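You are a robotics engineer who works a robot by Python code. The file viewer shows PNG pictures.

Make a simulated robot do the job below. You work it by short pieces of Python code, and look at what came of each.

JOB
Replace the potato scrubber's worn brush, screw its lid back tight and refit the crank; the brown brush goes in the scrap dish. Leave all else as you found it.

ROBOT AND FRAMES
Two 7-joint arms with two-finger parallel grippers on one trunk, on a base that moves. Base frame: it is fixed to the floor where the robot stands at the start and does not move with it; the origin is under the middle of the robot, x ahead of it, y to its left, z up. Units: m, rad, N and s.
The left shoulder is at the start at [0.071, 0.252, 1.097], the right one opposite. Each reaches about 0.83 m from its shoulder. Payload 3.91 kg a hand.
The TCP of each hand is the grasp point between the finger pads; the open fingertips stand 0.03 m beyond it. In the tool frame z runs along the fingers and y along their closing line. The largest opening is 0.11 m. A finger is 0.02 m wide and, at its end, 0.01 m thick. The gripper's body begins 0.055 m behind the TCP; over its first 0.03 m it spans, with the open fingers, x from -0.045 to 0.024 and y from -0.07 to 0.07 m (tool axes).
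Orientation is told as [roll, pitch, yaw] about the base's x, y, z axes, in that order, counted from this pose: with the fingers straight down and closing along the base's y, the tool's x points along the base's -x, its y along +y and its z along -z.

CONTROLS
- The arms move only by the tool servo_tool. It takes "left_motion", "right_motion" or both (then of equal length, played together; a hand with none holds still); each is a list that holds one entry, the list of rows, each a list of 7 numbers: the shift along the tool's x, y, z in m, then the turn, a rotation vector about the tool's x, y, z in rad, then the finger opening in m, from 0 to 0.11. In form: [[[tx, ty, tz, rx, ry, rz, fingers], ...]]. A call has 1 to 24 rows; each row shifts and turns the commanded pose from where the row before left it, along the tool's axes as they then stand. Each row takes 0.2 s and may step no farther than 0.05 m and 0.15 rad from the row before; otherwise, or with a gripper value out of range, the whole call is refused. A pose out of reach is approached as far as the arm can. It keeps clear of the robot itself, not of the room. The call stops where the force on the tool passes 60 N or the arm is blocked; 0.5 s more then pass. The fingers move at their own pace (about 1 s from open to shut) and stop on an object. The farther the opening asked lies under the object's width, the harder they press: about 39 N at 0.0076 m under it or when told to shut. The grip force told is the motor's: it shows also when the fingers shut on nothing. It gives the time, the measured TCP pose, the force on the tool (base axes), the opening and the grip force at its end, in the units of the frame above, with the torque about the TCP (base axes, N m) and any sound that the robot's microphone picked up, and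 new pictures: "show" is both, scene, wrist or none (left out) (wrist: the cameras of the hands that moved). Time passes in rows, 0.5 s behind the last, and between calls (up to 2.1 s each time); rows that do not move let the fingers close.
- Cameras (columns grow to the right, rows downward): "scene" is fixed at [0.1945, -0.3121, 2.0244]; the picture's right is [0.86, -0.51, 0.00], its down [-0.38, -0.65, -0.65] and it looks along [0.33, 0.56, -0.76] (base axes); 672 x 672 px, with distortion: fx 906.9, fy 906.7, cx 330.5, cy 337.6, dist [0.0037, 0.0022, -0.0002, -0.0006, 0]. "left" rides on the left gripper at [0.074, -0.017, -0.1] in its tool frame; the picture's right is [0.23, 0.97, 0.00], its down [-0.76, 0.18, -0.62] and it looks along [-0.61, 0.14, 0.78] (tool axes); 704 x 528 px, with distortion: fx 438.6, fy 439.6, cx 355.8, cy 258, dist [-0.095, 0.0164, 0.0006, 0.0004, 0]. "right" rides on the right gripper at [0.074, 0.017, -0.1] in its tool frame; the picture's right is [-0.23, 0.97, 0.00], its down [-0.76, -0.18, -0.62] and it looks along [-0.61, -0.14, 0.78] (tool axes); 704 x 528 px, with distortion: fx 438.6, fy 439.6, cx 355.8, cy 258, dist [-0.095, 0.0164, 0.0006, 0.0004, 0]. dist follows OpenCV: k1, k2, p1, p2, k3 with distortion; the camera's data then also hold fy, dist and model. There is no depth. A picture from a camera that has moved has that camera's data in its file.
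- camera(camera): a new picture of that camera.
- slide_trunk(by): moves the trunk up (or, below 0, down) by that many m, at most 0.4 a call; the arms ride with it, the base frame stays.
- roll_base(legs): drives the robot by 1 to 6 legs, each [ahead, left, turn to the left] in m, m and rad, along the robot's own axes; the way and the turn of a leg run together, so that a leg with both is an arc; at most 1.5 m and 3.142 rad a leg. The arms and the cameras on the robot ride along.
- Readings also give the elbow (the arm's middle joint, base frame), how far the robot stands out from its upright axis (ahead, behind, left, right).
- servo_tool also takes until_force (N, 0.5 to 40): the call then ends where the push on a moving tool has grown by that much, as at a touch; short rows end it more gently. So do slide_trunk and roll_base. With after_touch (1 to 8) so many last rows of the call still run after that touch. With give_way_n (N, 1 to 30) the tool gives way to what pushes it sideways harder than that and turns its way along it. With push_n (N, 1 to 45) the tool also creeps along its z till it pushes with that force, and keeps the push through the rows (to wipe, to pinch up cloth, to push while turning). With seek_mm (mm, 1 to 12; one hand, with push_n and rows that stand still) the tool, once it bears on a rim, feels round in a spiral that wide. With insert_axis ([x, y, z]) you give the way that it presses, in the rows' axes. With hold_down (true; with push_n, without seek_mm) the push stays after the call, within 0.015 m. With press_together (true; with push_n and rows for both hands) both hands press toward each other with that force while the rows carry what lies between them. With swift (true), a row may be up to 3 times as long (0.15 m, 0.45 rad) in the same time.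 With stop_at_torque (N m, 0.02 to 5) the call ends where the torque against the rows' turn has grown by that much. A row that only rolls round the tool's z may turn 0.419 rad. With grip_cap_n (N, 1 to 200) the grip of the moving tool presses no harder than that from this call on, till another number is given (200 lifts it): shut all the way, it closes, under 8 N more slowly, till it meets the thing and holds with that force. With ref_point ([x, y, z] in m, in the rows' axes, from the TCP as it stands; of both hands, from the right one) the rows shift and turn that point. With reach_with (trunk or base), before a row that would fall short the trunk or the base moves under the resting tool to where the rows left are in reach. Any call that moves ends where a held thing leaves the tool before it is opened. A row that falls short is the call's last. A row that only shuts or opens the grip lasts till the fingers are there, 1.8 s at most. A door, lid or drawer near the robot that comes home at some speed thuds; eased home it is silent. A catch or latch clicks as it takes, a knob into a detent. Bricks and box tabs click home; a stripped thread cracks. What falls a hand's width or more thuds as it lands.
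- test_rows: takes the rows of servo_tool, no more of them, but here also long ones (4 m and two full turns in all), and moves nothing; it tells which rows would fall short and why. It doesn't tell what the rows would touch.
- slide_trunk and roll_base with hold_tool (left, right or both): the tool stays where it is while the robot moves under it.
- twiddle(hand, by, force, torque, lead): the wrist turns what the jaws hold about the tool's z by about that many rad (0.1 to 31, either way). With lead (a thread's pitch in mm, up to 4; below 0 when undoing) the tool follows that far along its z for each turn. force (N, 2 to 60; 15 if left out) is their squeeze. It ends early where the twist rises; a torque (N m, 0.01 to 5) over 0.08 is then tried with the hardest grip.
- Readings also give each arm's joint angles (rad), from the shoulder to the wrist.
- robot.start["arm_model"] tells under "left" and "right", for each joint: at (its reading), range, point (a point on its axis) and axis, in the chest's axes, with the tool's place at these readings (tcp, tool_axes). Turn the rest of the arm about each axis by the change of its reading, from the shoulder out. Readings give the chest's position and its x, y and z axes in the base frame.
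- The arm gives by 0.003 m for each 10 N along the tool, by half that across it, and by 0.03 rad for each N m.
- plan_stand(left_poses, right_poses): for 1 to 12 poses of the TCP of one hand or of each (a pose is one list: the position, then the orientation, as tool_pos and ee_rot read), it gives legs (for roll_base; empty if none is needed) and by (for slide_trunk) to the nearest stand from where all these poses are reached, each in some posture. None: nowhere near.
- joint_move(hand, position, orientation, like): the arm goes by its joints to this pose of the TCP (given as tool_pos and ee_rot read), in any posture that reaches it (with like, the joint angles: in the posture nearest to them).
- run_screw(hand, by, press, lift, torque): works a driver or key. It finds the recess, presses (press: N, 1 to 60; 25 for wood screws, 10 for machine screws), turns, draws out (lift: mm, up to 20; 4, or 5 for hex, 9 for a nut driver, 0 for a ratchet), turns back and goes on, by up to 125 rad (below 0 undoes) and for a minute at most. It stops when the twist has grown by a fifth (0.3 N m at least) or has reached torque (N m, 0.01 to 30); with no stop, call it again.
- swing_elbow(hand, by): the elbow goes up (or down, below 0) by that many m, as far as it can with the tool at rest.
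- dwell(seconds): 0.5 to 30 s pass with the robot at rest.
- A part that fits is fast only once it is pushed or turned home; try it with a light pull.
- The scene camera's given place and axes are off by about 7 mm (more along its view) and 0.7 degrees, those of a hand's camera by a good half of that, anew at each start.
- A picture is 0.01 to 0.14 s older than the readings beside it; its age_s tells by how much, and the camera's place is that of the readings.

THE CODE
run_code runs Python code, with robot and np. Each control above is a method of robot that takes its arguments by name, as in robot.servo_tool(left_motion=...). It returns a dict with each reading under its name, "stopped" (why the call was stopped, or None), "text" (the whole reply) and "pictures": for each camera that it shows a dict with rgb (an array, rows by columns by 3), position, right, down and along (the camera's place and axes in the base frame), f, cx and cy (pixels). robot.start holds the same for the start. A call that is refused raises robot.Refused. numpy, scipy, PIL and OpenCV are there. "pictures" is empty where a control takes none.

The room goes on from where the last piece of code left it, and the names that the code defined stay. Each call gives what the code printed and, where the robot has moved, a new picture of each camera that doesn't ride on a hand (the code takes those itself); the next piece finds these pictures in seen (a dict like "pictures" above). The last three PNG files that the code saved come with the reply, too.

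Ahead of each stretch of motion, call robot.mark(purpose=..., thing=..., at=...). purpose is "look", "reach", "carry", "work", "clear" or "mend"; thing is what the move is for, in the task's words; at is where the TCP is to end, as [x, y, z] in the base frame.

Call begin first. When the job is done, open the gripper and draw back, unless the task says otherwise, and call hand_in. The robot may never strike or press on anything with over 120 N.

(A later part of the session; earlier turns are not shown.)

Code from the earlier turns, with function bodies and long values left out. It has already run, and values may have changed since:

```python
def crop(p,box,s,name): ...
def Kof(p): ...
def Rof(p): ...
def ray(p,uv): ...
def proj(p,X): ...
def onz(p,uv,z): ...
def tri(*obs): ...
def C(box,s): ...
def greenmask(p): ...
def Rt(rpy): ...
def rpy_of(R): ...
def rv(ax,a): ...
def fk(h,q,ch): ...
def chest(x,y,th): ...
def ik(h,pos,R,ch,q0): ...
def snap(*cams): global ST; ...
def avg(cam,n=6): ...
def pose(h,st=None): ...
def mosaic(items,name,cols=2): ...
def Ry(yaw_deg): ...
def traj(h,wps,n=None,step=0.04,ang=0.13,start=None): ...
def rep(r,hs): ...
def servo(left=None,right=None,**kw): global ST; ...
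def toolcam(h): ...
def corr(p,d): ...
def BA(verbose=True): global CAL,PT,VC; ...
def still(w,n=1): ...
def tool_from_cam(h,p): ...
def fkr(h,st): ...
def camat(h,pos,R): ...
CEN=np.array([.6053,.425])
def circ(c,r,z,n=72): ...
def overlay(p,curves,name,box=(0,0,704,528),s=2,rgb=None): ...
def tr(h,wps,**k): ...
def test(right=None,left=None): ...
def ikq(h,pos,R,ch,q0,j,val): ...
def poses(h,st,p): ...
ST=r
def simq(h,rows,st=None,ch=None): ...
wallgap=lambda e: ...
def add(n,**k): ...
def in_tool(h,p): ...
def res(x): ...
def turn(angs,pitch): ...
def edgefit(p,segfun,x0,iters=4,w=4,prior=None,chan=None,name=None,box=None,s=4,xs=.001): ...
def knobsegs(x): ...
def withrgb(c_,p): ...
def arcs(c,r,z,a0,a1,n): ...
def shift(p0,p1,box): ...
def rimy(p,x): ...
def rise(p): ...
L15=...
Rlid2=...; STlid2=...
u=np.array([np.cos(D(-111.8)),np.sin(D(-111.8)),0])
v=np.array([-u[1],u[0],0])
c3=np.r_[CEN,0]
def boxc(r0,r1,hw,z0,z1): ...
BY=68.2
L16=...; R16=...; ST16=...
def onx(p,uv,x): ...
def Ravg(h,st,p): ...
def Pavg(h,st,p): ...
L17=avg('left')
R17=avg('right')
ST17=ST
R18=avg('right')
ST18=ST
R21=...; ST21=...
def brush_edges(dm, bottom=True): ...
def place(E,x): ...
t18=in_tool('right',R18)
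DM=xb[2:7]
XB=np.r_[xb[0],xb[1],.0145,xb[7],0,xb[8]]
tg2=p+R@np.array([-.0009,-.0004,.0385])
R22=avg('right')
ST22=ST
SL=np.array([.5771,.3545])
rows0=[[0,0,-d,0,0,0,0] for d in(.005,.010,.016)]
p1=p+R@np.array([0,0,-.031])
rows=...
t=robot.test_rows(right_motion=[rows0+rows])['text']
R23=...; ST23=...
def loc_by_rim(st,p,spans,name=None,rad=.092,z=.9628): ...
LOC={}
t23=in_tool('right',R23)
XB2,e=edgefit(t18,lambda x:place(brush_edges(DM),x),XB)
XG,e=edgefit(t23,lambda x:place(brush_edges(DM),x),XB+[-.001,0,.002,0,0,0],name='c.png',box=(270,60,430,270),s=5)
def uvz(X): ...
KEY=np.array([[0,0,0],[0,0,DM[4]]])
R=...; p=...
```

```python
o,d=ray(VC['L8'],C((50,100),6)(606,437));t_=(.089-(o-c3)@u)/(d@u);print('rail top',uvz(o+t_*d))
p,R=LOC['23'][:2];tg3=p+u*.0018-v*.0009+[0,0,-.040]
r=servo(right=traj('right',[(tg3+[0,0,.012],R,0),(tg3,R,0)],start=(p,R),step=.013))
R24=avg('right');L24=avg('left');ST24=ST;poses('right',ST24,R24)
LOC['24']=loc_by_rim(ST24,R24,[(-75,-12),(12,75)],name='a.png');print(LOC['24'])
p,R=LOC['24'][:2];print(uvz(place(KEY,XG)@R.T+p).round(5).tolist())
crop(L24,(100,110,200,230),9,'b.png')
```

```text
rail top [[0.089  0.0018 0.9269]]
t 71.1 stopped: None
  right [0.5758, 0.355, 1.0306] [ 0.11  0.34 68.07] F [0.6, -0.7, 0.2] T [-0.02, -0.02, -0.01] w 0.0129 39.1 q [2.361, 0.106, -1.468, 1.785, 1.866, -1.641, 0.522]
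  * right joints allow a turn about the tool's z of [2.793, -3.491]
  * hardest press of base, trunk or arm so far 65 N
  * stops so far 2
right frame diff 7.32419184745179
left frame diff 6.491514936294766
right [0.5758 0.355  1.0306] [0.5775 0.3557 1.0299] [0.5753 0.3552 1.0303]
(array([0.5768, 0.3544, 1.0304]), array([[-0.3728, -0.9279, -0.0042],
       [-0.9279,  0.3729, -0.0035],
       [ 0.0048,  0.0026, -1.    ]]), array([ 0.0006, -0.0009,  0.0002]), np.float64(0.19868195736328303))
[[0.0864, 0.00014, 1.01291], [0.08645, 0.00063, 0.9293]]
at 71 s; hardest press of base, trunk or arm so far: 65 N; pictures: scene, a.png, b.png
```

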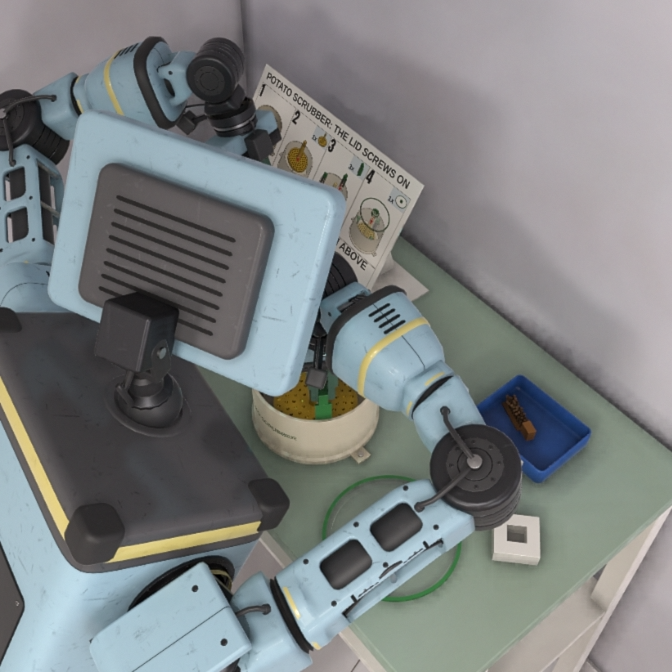

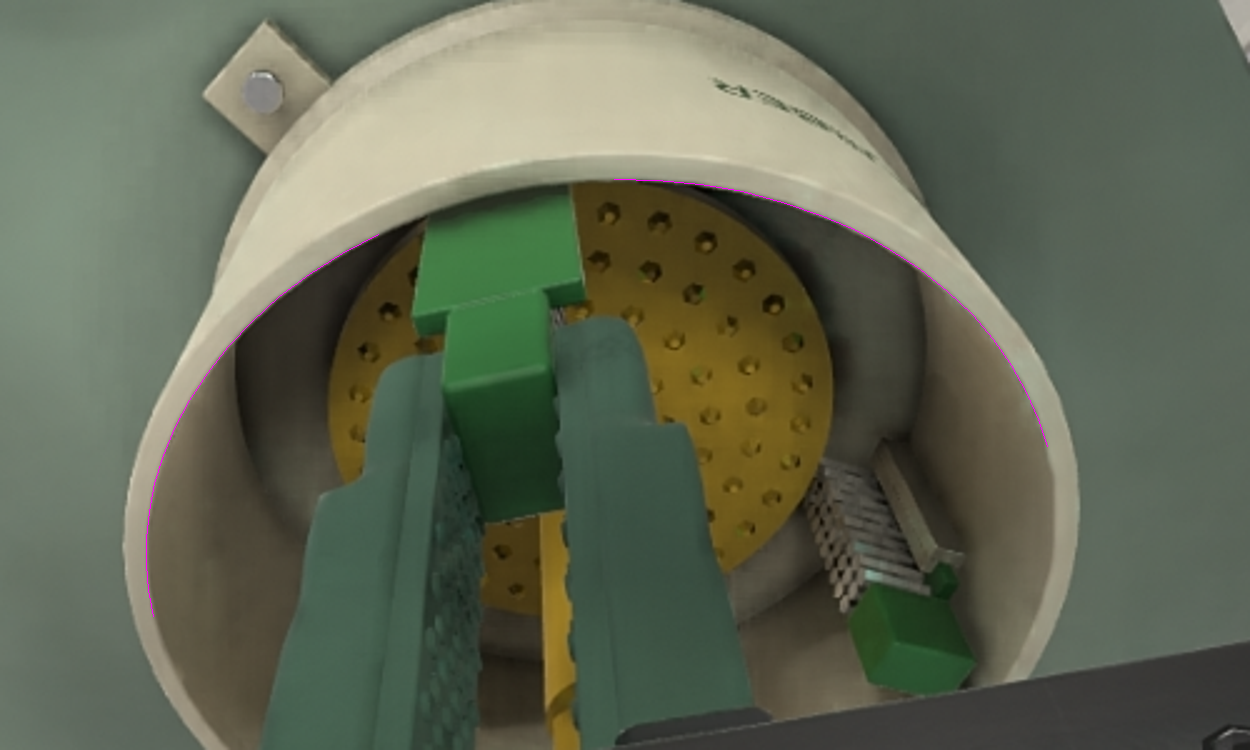

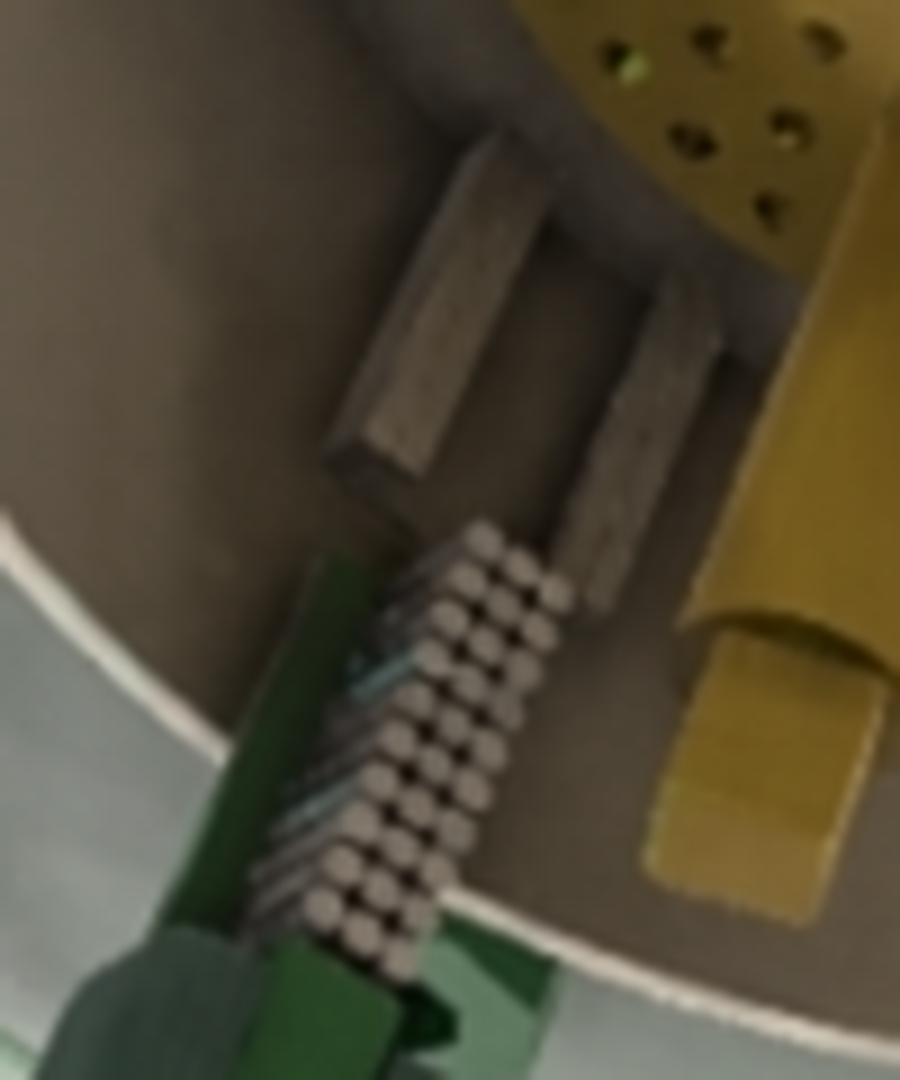

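```python
def onu(uv,uu):
    o,d=ray(VC['L8'],uv);return uvz(o+d*(uu-(o-c3)@u)/(d@u))[0]
print(onu(C((50,100),6)(440,622),.085),onu(C((50,100),6)(447,628),.085-.0024),onu(C((100,110),9)(322,548),.085-.0006))
robot.mark(purpose="work",thing="new brush",at=[.577,.354,.97])
p,R=LOC['24'][:2]
steps=[u*.0002+v*.0004+[0,0,-.004]]+[np.array([0,0,-.004])+v*.00003]*10
rows=[[*map(float,R.T@s_),0,0,0,0] for s_ in steps]
r=servo(right=rows,until_force=5)
R25=avg('right');L25=avg('left');ST25=ST;poses('right',ST25,R25)
crop(L25,(100,110,200,230),9,'b.png');crop(R25,(220,20,470,270),4,'a.png')
```

```text
[ 0.085  -0.0115  0.9779] [ 0.0826 -0.011   0.9797] [ 0.0844 -0.014   0.9395]
t 73.7 stopped: None
  right [0.5773, 0.3533, 0.9867] [ 0.11 -0.06 68.07] F [1.3, 2.4, 0.1] T [0.14, -0.06, 0.04] w 0.0129 39.1 q [2.309, 0.117, -1.538, 1.833, 1.794, -1.569, 0.539]
  * right joints allow a turn about the tool's z of [2.793, -3.491]
  * hardest press of base, trunk or arm so far 65 N
  * stops so far 2
right frame diff 1.0838391012396693
left frame diff 0.8277716798668503
right [0.5773 0.3533 0.9867] [0.5776 0.3541 0.986 ] [0.5777 0.3546 0.9869]
at 74 s; hardest press of base, trunk or arm so far: 65 N; pictures: scene, b.png, a.png
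```

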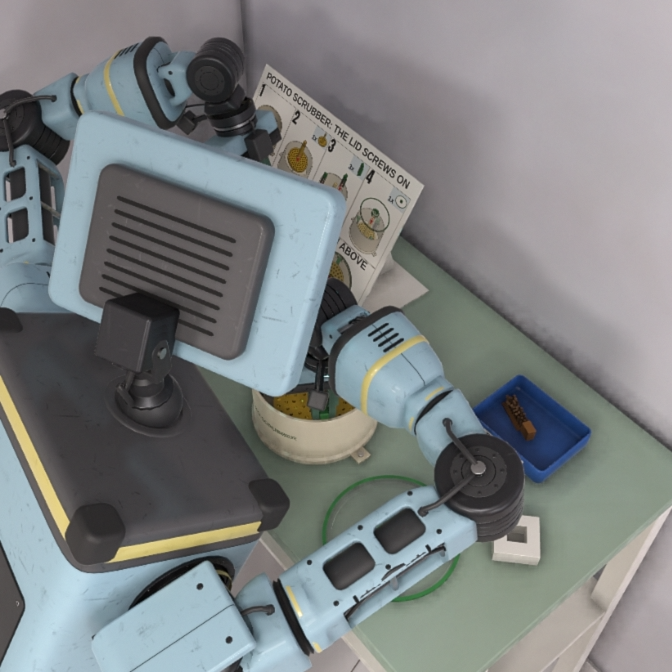

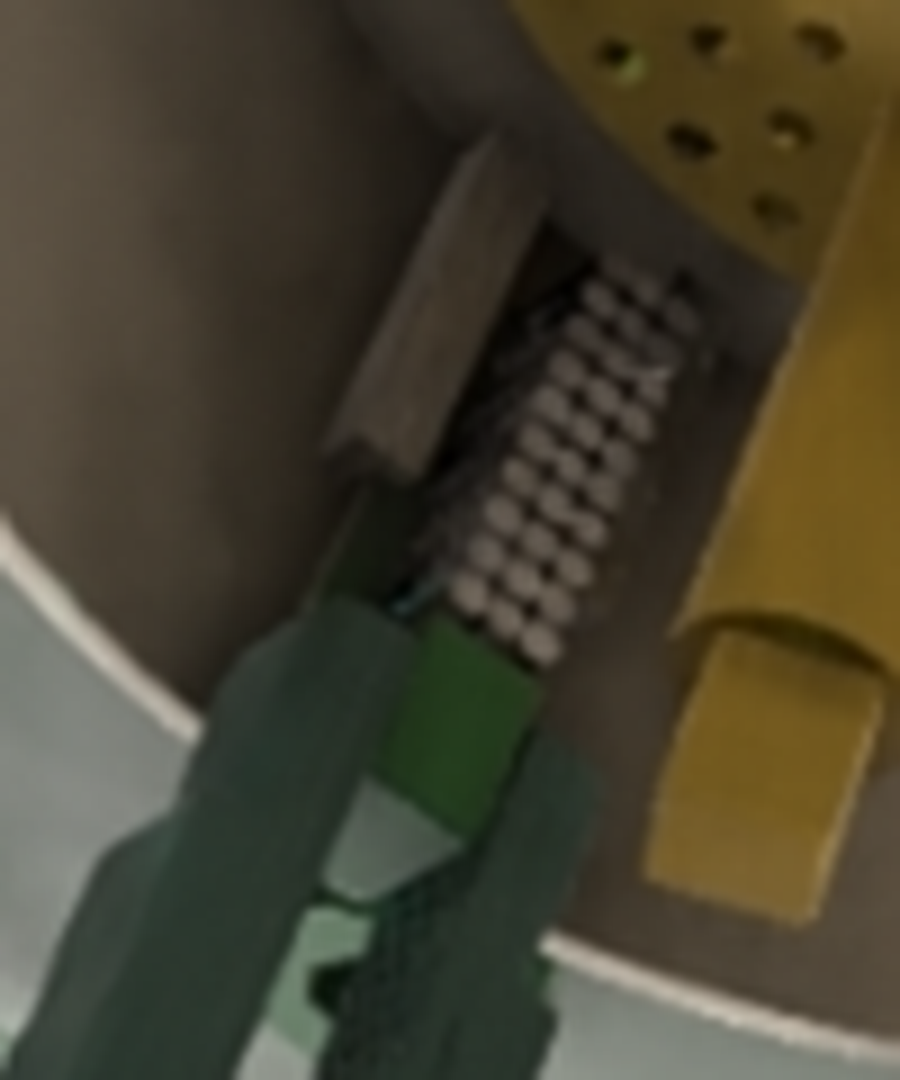

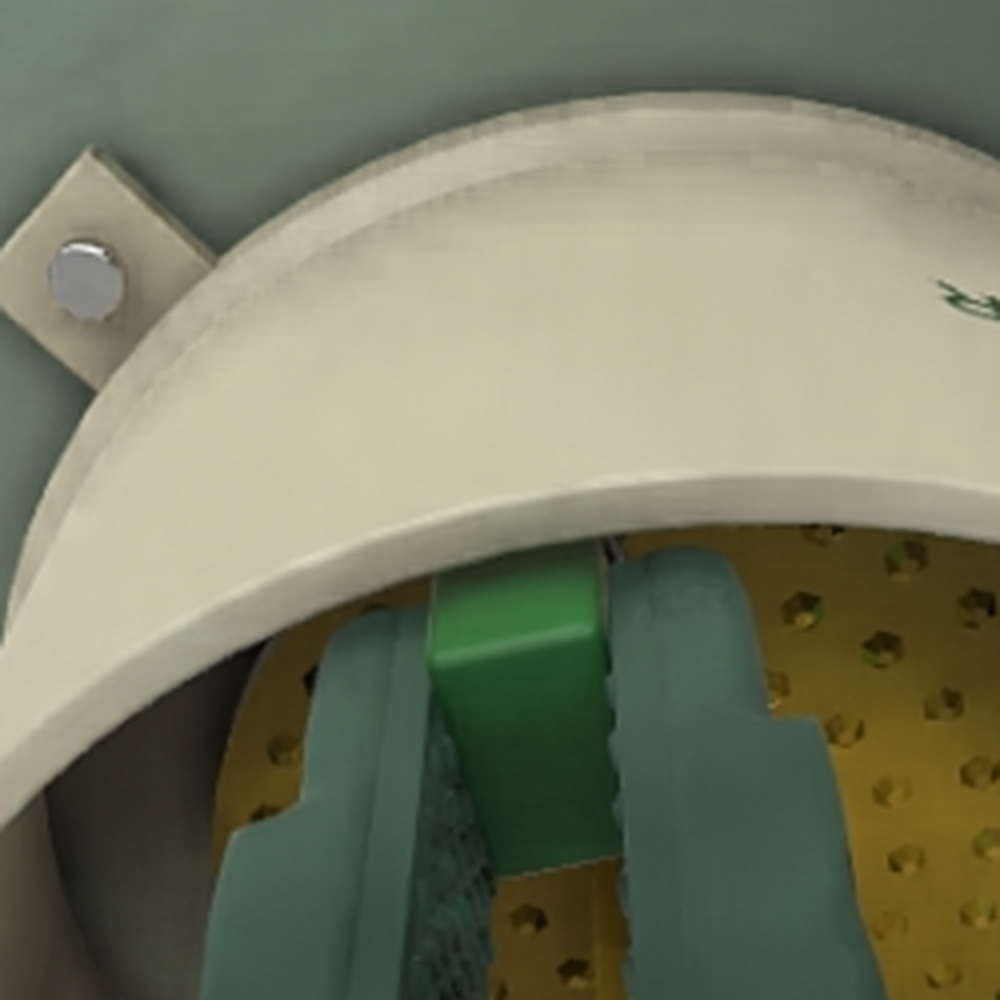

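```python
R=Ravg('right',ST25,R25)
steps=[-u*.0004+[0,0,-.004]]*2+[np.array([0,0,-.003])]+[np.array([0,0,-.0015])]*11
r=servo(right=[[*map(float,R.T@s_),0,0,0,0] for s_ in steps],until_force=16)
R26=avg('right');L26=avg('left');ST26=ST;poses('right',ST26,R26)
LOC['26']=loc_by_rim(ST26,R26,[(-50,50)]);p,R=LOC['26'][:2];print(p,uvz(place(KEY,XG)@R.T+p).round(5).tolist())
mosaic([(L17,(100,110,200,230),7),(L26,(100,110,200,230),7)],'b.png');crop(R26,(220,20,470,270),4,'a.png')
```

```text
t 77.0 stopped: stopped in row 14 (right hand): the force on the tool changed by as much as was asked; the commanded pose now lies on the row's line, as far along as the tool got
  right [0.5761, 0.3529, 0.9681] [ 0.11  0.23 68.07] F [0.8, -0.6, 0.7] T [0.03, -0.03, -0.02] w 0.0129 39.0 q [2.279, 0.113, -1.562, 1.84, 1.759, -1.552, 0.546]
  * right joints allow a turn about the tool's z of [2.793, -3.491]
  * hardest press of base, trunk or arm so far 65 N
  * stops so far 2
  * stopped in row 14 (right hand) the force on the tool changed by as much as was asked; the commanded pose now lies on the row's line, as far along as the tool got
right frame diff 3.8970089746900825
left frame diff 11.519554565541782
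right [0.5761 0.3529 0.9681] [0.5772 0.3551 0.9687] [0.5778 0.3549 0.9692]
[0.5773 0.3538 0.9696] [[0.08679, 0.00085, 0.95209], [0.08671, 0.00143, 0.86847]]
at 77 s; hardest press of base, trunk or arm so far: 65 N; pictures: scene, b.png, a.png
```

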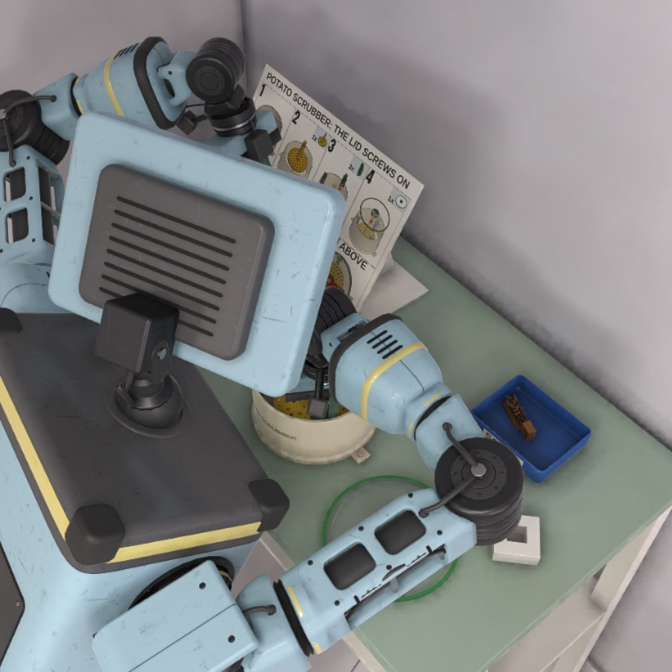

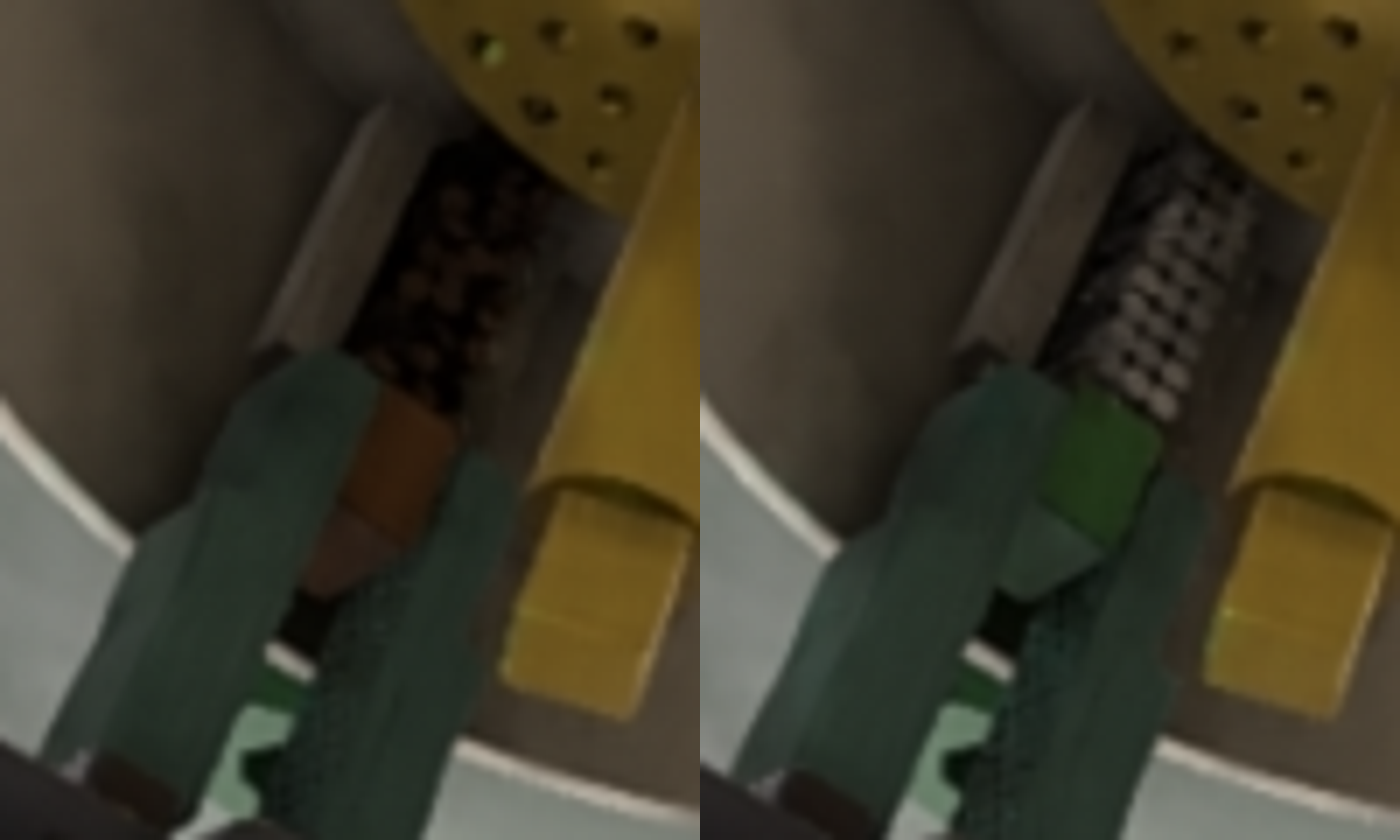

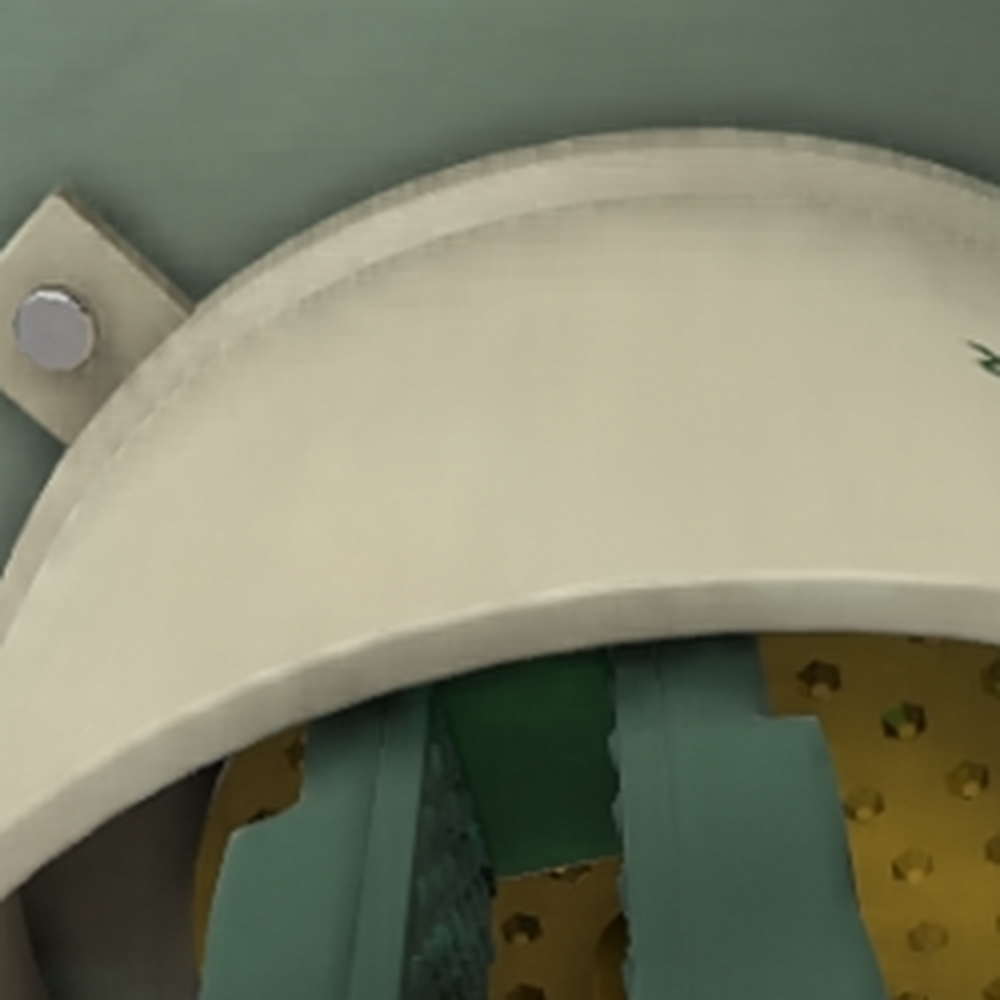

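```python
r=servo(right=[[0,0,-.0008,0,0,0,0]]*2+still(0,2));print(r['text'])
R27=avg('right');ST27=ST;LOC['27']=loc_by_rim(ST27,R27,[(-50,50)]);print(LOC['27'][0],LOC['26'][0])
```

```text
t 77.8 stopped: None
  right [0.577, 0.3547, 0.9701] [ 0.11  0.23 67.95] F [-0.3, -0.1, 0.6] T [-0.02, -0.04, 0.0] w 0.0129 39.3 q [2.279, 0.113, -1.56, 1.84, 1.761, -1.553, 0.545]
  * left_mean force [-0.36, 0.74, 0.05]
  * right_mean force [0.09, -0.13, -0.26]
  * right joints allow a turn about the tool's z of [2.793, -3.491]
  * hardest press of base, trunk or arm so far 65 N
  * stops so far 2
time: 77.8
left_tool_pos: [0.6352, 0.6418, 1.1454]
left_ee_rot: [0.006, -0.338, -1.187]
left_contact_force: [-0.6, 0.3, -0.5]
left_mean force: [-0.36, 0.74, 0.05]
left_torque: [0.01, -0.03, 0.02]
left_gripper_width: 0.0293
left_grasp_force: 39.2
left_joint angles: [-0.103, 1.972, 1.114, 1.834, 2.189, -1.595, -0.511]
left_elbow: [0.3646, 0.8523, 1.2182]
right_tool_pos: [0.577, 0.3547, 0.9701]
right_ee_rot: [0.002, 0.004, 1.186]
right_contact_force: [-0.3, -0.1, 0.6]
right_mean force: [0.09, -0.13, -0.26]
right_torque: [-0.02, -0.04, 0.0]
right_gripper_width: 0.0129
right_grasp_force: 39.3
right_joint angles: [2.279, 0.113, -1.56, 1.84, 1.761, -1.553, 0.545]
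right_elbow: [0.5986, 0.049, 1.1604]
right joints allow a turn about the tool's z of: [2.793, -3.491]
trunk travel left (down, up): [-0.362, 0.152]
robot x, y, heading: [0.1972, 0.307, 0.008]
stands out: [0.494, 0.303, 0.622, 0.322]
chest position: [0.2514, 0.3045, 1.1078]
chest axes: [[0.8668, 0.0065, -0.4987], [-0.0075, 1.0, 0.0], [0.4986, 0.0038, 0.8668]]
hardest press of base, trunk or arm so far: 65 N
stops so far: 2
right frame diff 10.008802513774105
[0.5774 0.3538 0.9707] [0.5773 0.3538 0.9696]
at 78 s; hardest press of base, trunk or arm so far: 65 N; pictures: scene
```

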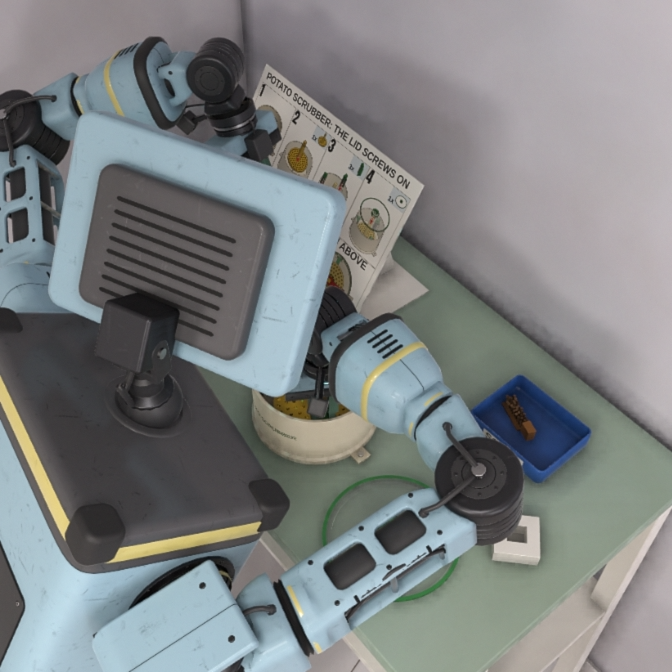

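```python
r=servo(right=[[0,0,.002,0,0,0,0]]*4+still(0,2));print([l for l in r['text'].split('\n') if 'sound' in l or 'click' in l])
R28=avg('right');L28=avg('left');ST28=ST;LOC['28']=loc_by_rim(ST28,R28,[(-50,50)]);print(LOC['28'][0],LOC['26'][0])
mosaic([(L16,(120,150,180,210),11),(L17,(120,150,180,210),11),(L26,(120,150,180,210),11),(L28,(120,150,180,210),11)],'b.png')
for p_ in(L17,L26,L28):print(shift(L16,p_,(290,10,400,125)))
print(shift(R26,R28,(346,225,372,242)))
```

```text
t 79.1 stopped: None
  right [0.5782, 0.3539, 0.9705] [ 0.    0.34 67.95] F [-0.4, -1.1, 16.3] T [-0.17, 0.04, 0.0] w 0.0129 39.1 q [2.276, 0.11, -1.562, 1.836, 1.758, -1.555, 0.545]
  * left_mean force [-0.17, -0.29, -0.52]
  * right_mean force [-0.11, -1.72, 15.67]
  * right joints allow a turn about the tool's z of [2.793, -3.491]
  * hardest press of base, trunk or arm so far 65 N
  * stops so far 2
[]
right frame diff 2.918677183769513
left frame diff 9.299545526285582
[0.5775 0.3542 0.9695] [0.5773 0.3538 0.9696]
(array([0.0044, 0.0267], dtype=float32), 0.999)
(array([ 0.1392, -0.0537], dtype=float32), 0.993)
(array([0.5921, 0.0675], dtype=float32), 0.995)
(array([ 0.1319, -0.0429], dtype=float32), 0.964)
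at 79 s; hardest press of base, trunk or arm so far: 65 N; pictures: scene, b.png
```

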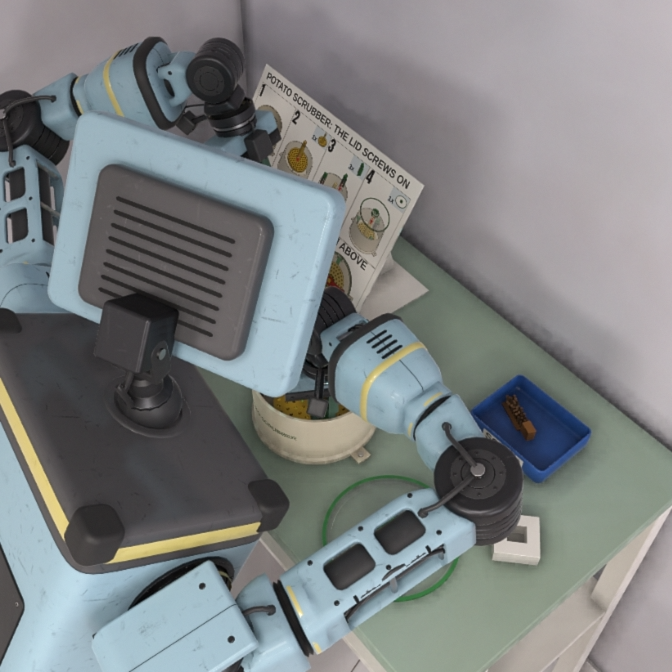

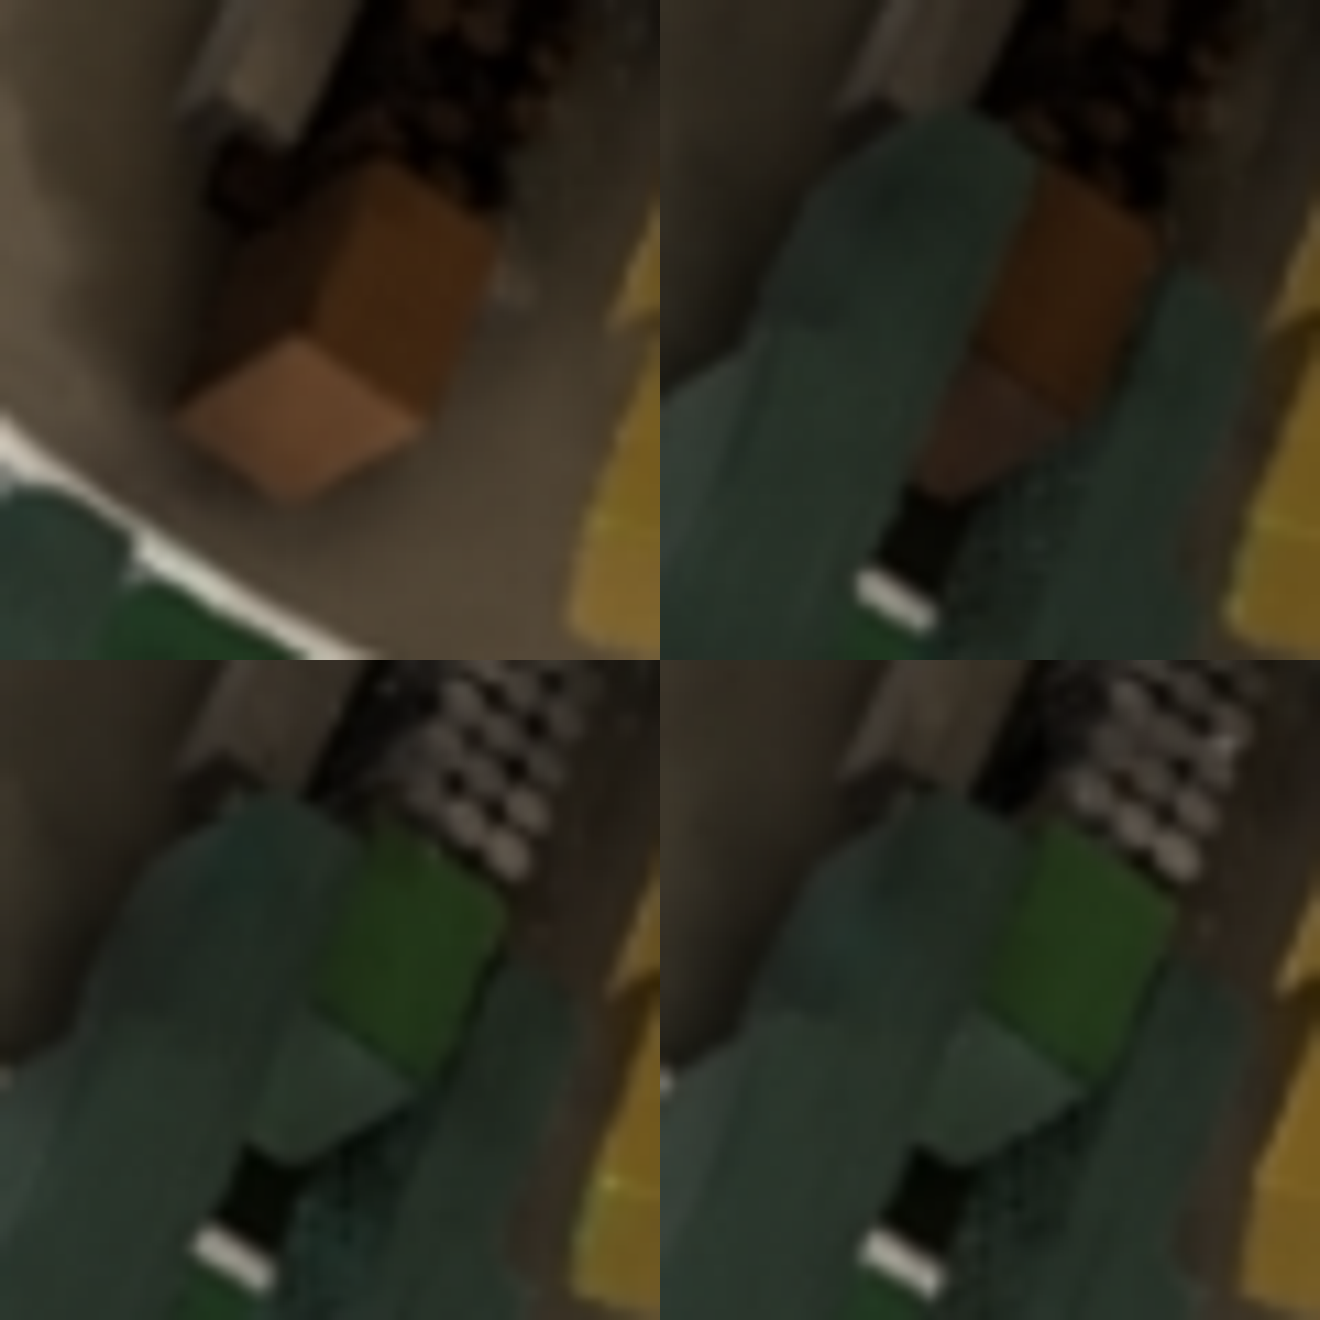

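```python
robot.mark(purpose="clear",thing="new brush",at=[.577,.354,1.015])
r=servo(right=[[0,0,-.006,0,0,0,0]]+still(.021))
Plid=Pavg('right',STlid2,Rlid2);Rl=Ravg('right',STlid2,Rlid2)
robot.mark(purpose="reach",thing="lid",at=list(map(float,Plid)))
p,R=pose('right');p1=p+[0,0,.036]-u*.001
rows0=[[*map(float,R.T@((p1-p)*f_)),0,0,0,.021] for f_ in(.2,.35,.45)]
rows=traj('right',[([.578,.335,1.026],Ry(70),.026),([.583,.215,1.005],Ry(90),.058),(Plid+[0,0,.035],Ry(100.1),.06)],start=(p1,R,.021),step=.034)
t=robot.test_rows(right_motion=[rows0+rows])['text'];print(len(rows),t)
if 'every row' in t:
    r=servo(right=rows0+rows);R29=avg('right');L29=avg('left');ST29=ST;poses('right',ST29,R29)
    mosaic([(L15,(100,110,200,230),7),(L29,(100,110,200,230),7)],'b.png')
    xk,e=edgefit(in_tool('right',R29),knobsegs,[0,0,.051,.39],name='a.png',box=(250,50,460,250),s=5,w=7);print(xk,e)
```

```text
t 79.8 stopped: None
  right [0.5766, 0.3541, 0.9682] [ 0.    0.34 67.95] F [0.0, -0.1, 0.0] T [-0.02, 0.01, 0.01] w 0.0206 0.0 q [2.276, 0.112, -1.562, 1.838, 1.756, -1.555, 0.545]
  * right joints allow a turn about the tool's z of [2.793, -3.491]
  * hardest press of base, trunk or arm so far 65 N
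  * stops so far 2
9 every row is in reach
t 82.7 stopped: None
  right [0.5858, 0.177, 0.9357] [ -0.29  -0.23 100.38] F [0.9, 0.1, 0.0] T [0.03, -0.06, 0.0] w 0.0605 0.0 q [2.138, 0.674, -1.517, 2.215, 1.642, -1.609, -0.201]
  * right joints allow a turn about the tool's z of [3.142, -2.793]
  * hardest press of base, trunk or arm so far 65 N
  * stops so far 2
right frame diff 13.10664977186639
left frame diff 0.8344982136707989
right [0.5858 0.177  0.9357] [0.5873 0.178  0.9338] [0.5876 0.1769 0.935 ]
[0.0022 0.0005 0.0504 0.3937] 0.4425827185747975
at 83 s; hardest press of base, trunk or arm so far: 65 N; pictures: scene, b.png, a.png
```

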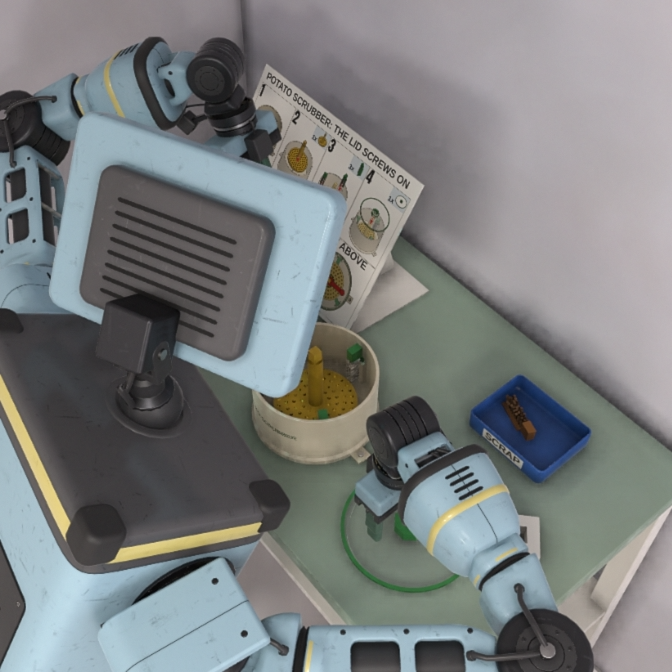

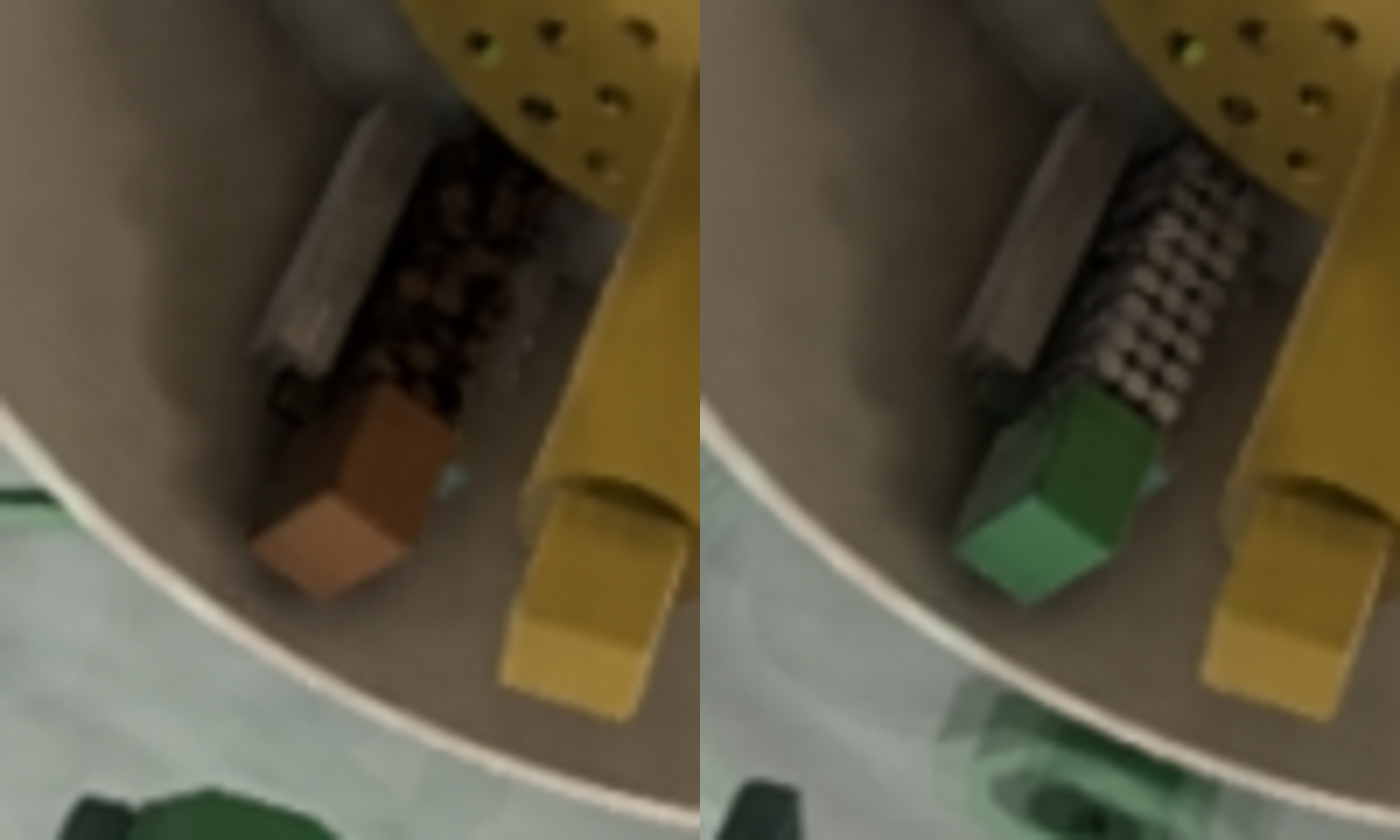

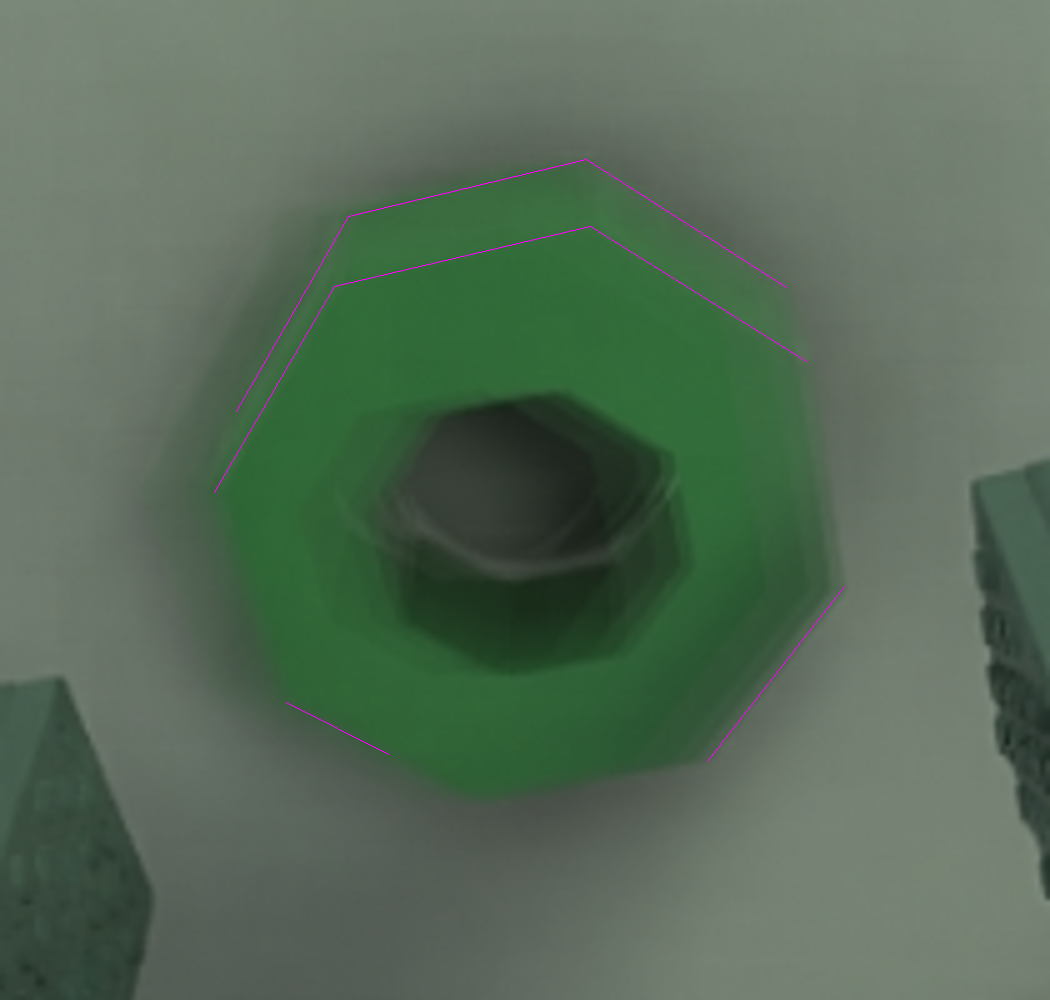

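```python
print(ST['text'])
Q=[snap('right')['right'] for _ in range(3)];Q2=snap('left','scene')
print([shift(Q[0],q,(180,60,420,260)) for q in Q[1:]])
crop(Q[-1],(0,0,704,380),2,'a.png');crop(Q2['left'],(0,100,400,330),3.5,'b.png');crop(Q2['scene'],(240,370,600,640),3.5,'c.png')
```

```text
time: 82.7
left_tool_pos: [0.6352, 0.642, 1.1454]
left_ee_rot: [0.006, -0.338, -1.187]
left_contact_force: [0.5, 0.1, 0.3]
left_torque: [0.04, -0.01, -0.01]
left_gripper_width: 0.0293
left_grasp_force: 38.7
left_joint angles: [-0.099, 1.972, 1.115, 1.831, 2.19, -1.599, -0.51]
left_elbow: [0.3669, 0.8545, 1.2144]
right_tool_pos: [0.5858, 0.177, 0.9357]
right_ee_rot: [-0.005, -0.004, 1.752]
right_contact_force: [0.9, 0.1, 0.0]
right_torque: [0.03, -0.06, 0.0]
right_gripper_width: 0.0605
right_grasp_force: 0.0
right_joint angles: [2.138, 0.674, -1.517, 2.215, 1.642, -1.609, -0.201]
right_elbow: [0.5516, -0.1325, 1.1093]
right joints allow a turn about the tool's z of: [3.142, -2.793]
trunk travel left (down, up): [-0.362, 0.152]
robot x, y, heading: [0.1972, 0.307, 0.008]
stands out: [0.494, 0.304, 0.622, 0.5]
chest position: [0.2518, 0.3037, 1.1055]
chest axes: [[0.8658, 0.0065, -0.5004], [-0.0075, 1.0, -0.0001], [0.5004, 0.0038, 0.8658]]
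hardest press of base, trunk or arm so far: 65 N
stops so far: 2
[(array([ 0.0024, -0.0022], dtype=float32), 1.0), (array([-0.007 , -0.0086], dtype=float32), 1.0)]
at 83 s; hardest press of base, trunk or arm so far: 65 N; pictures: a.png, b.png, c.png
```

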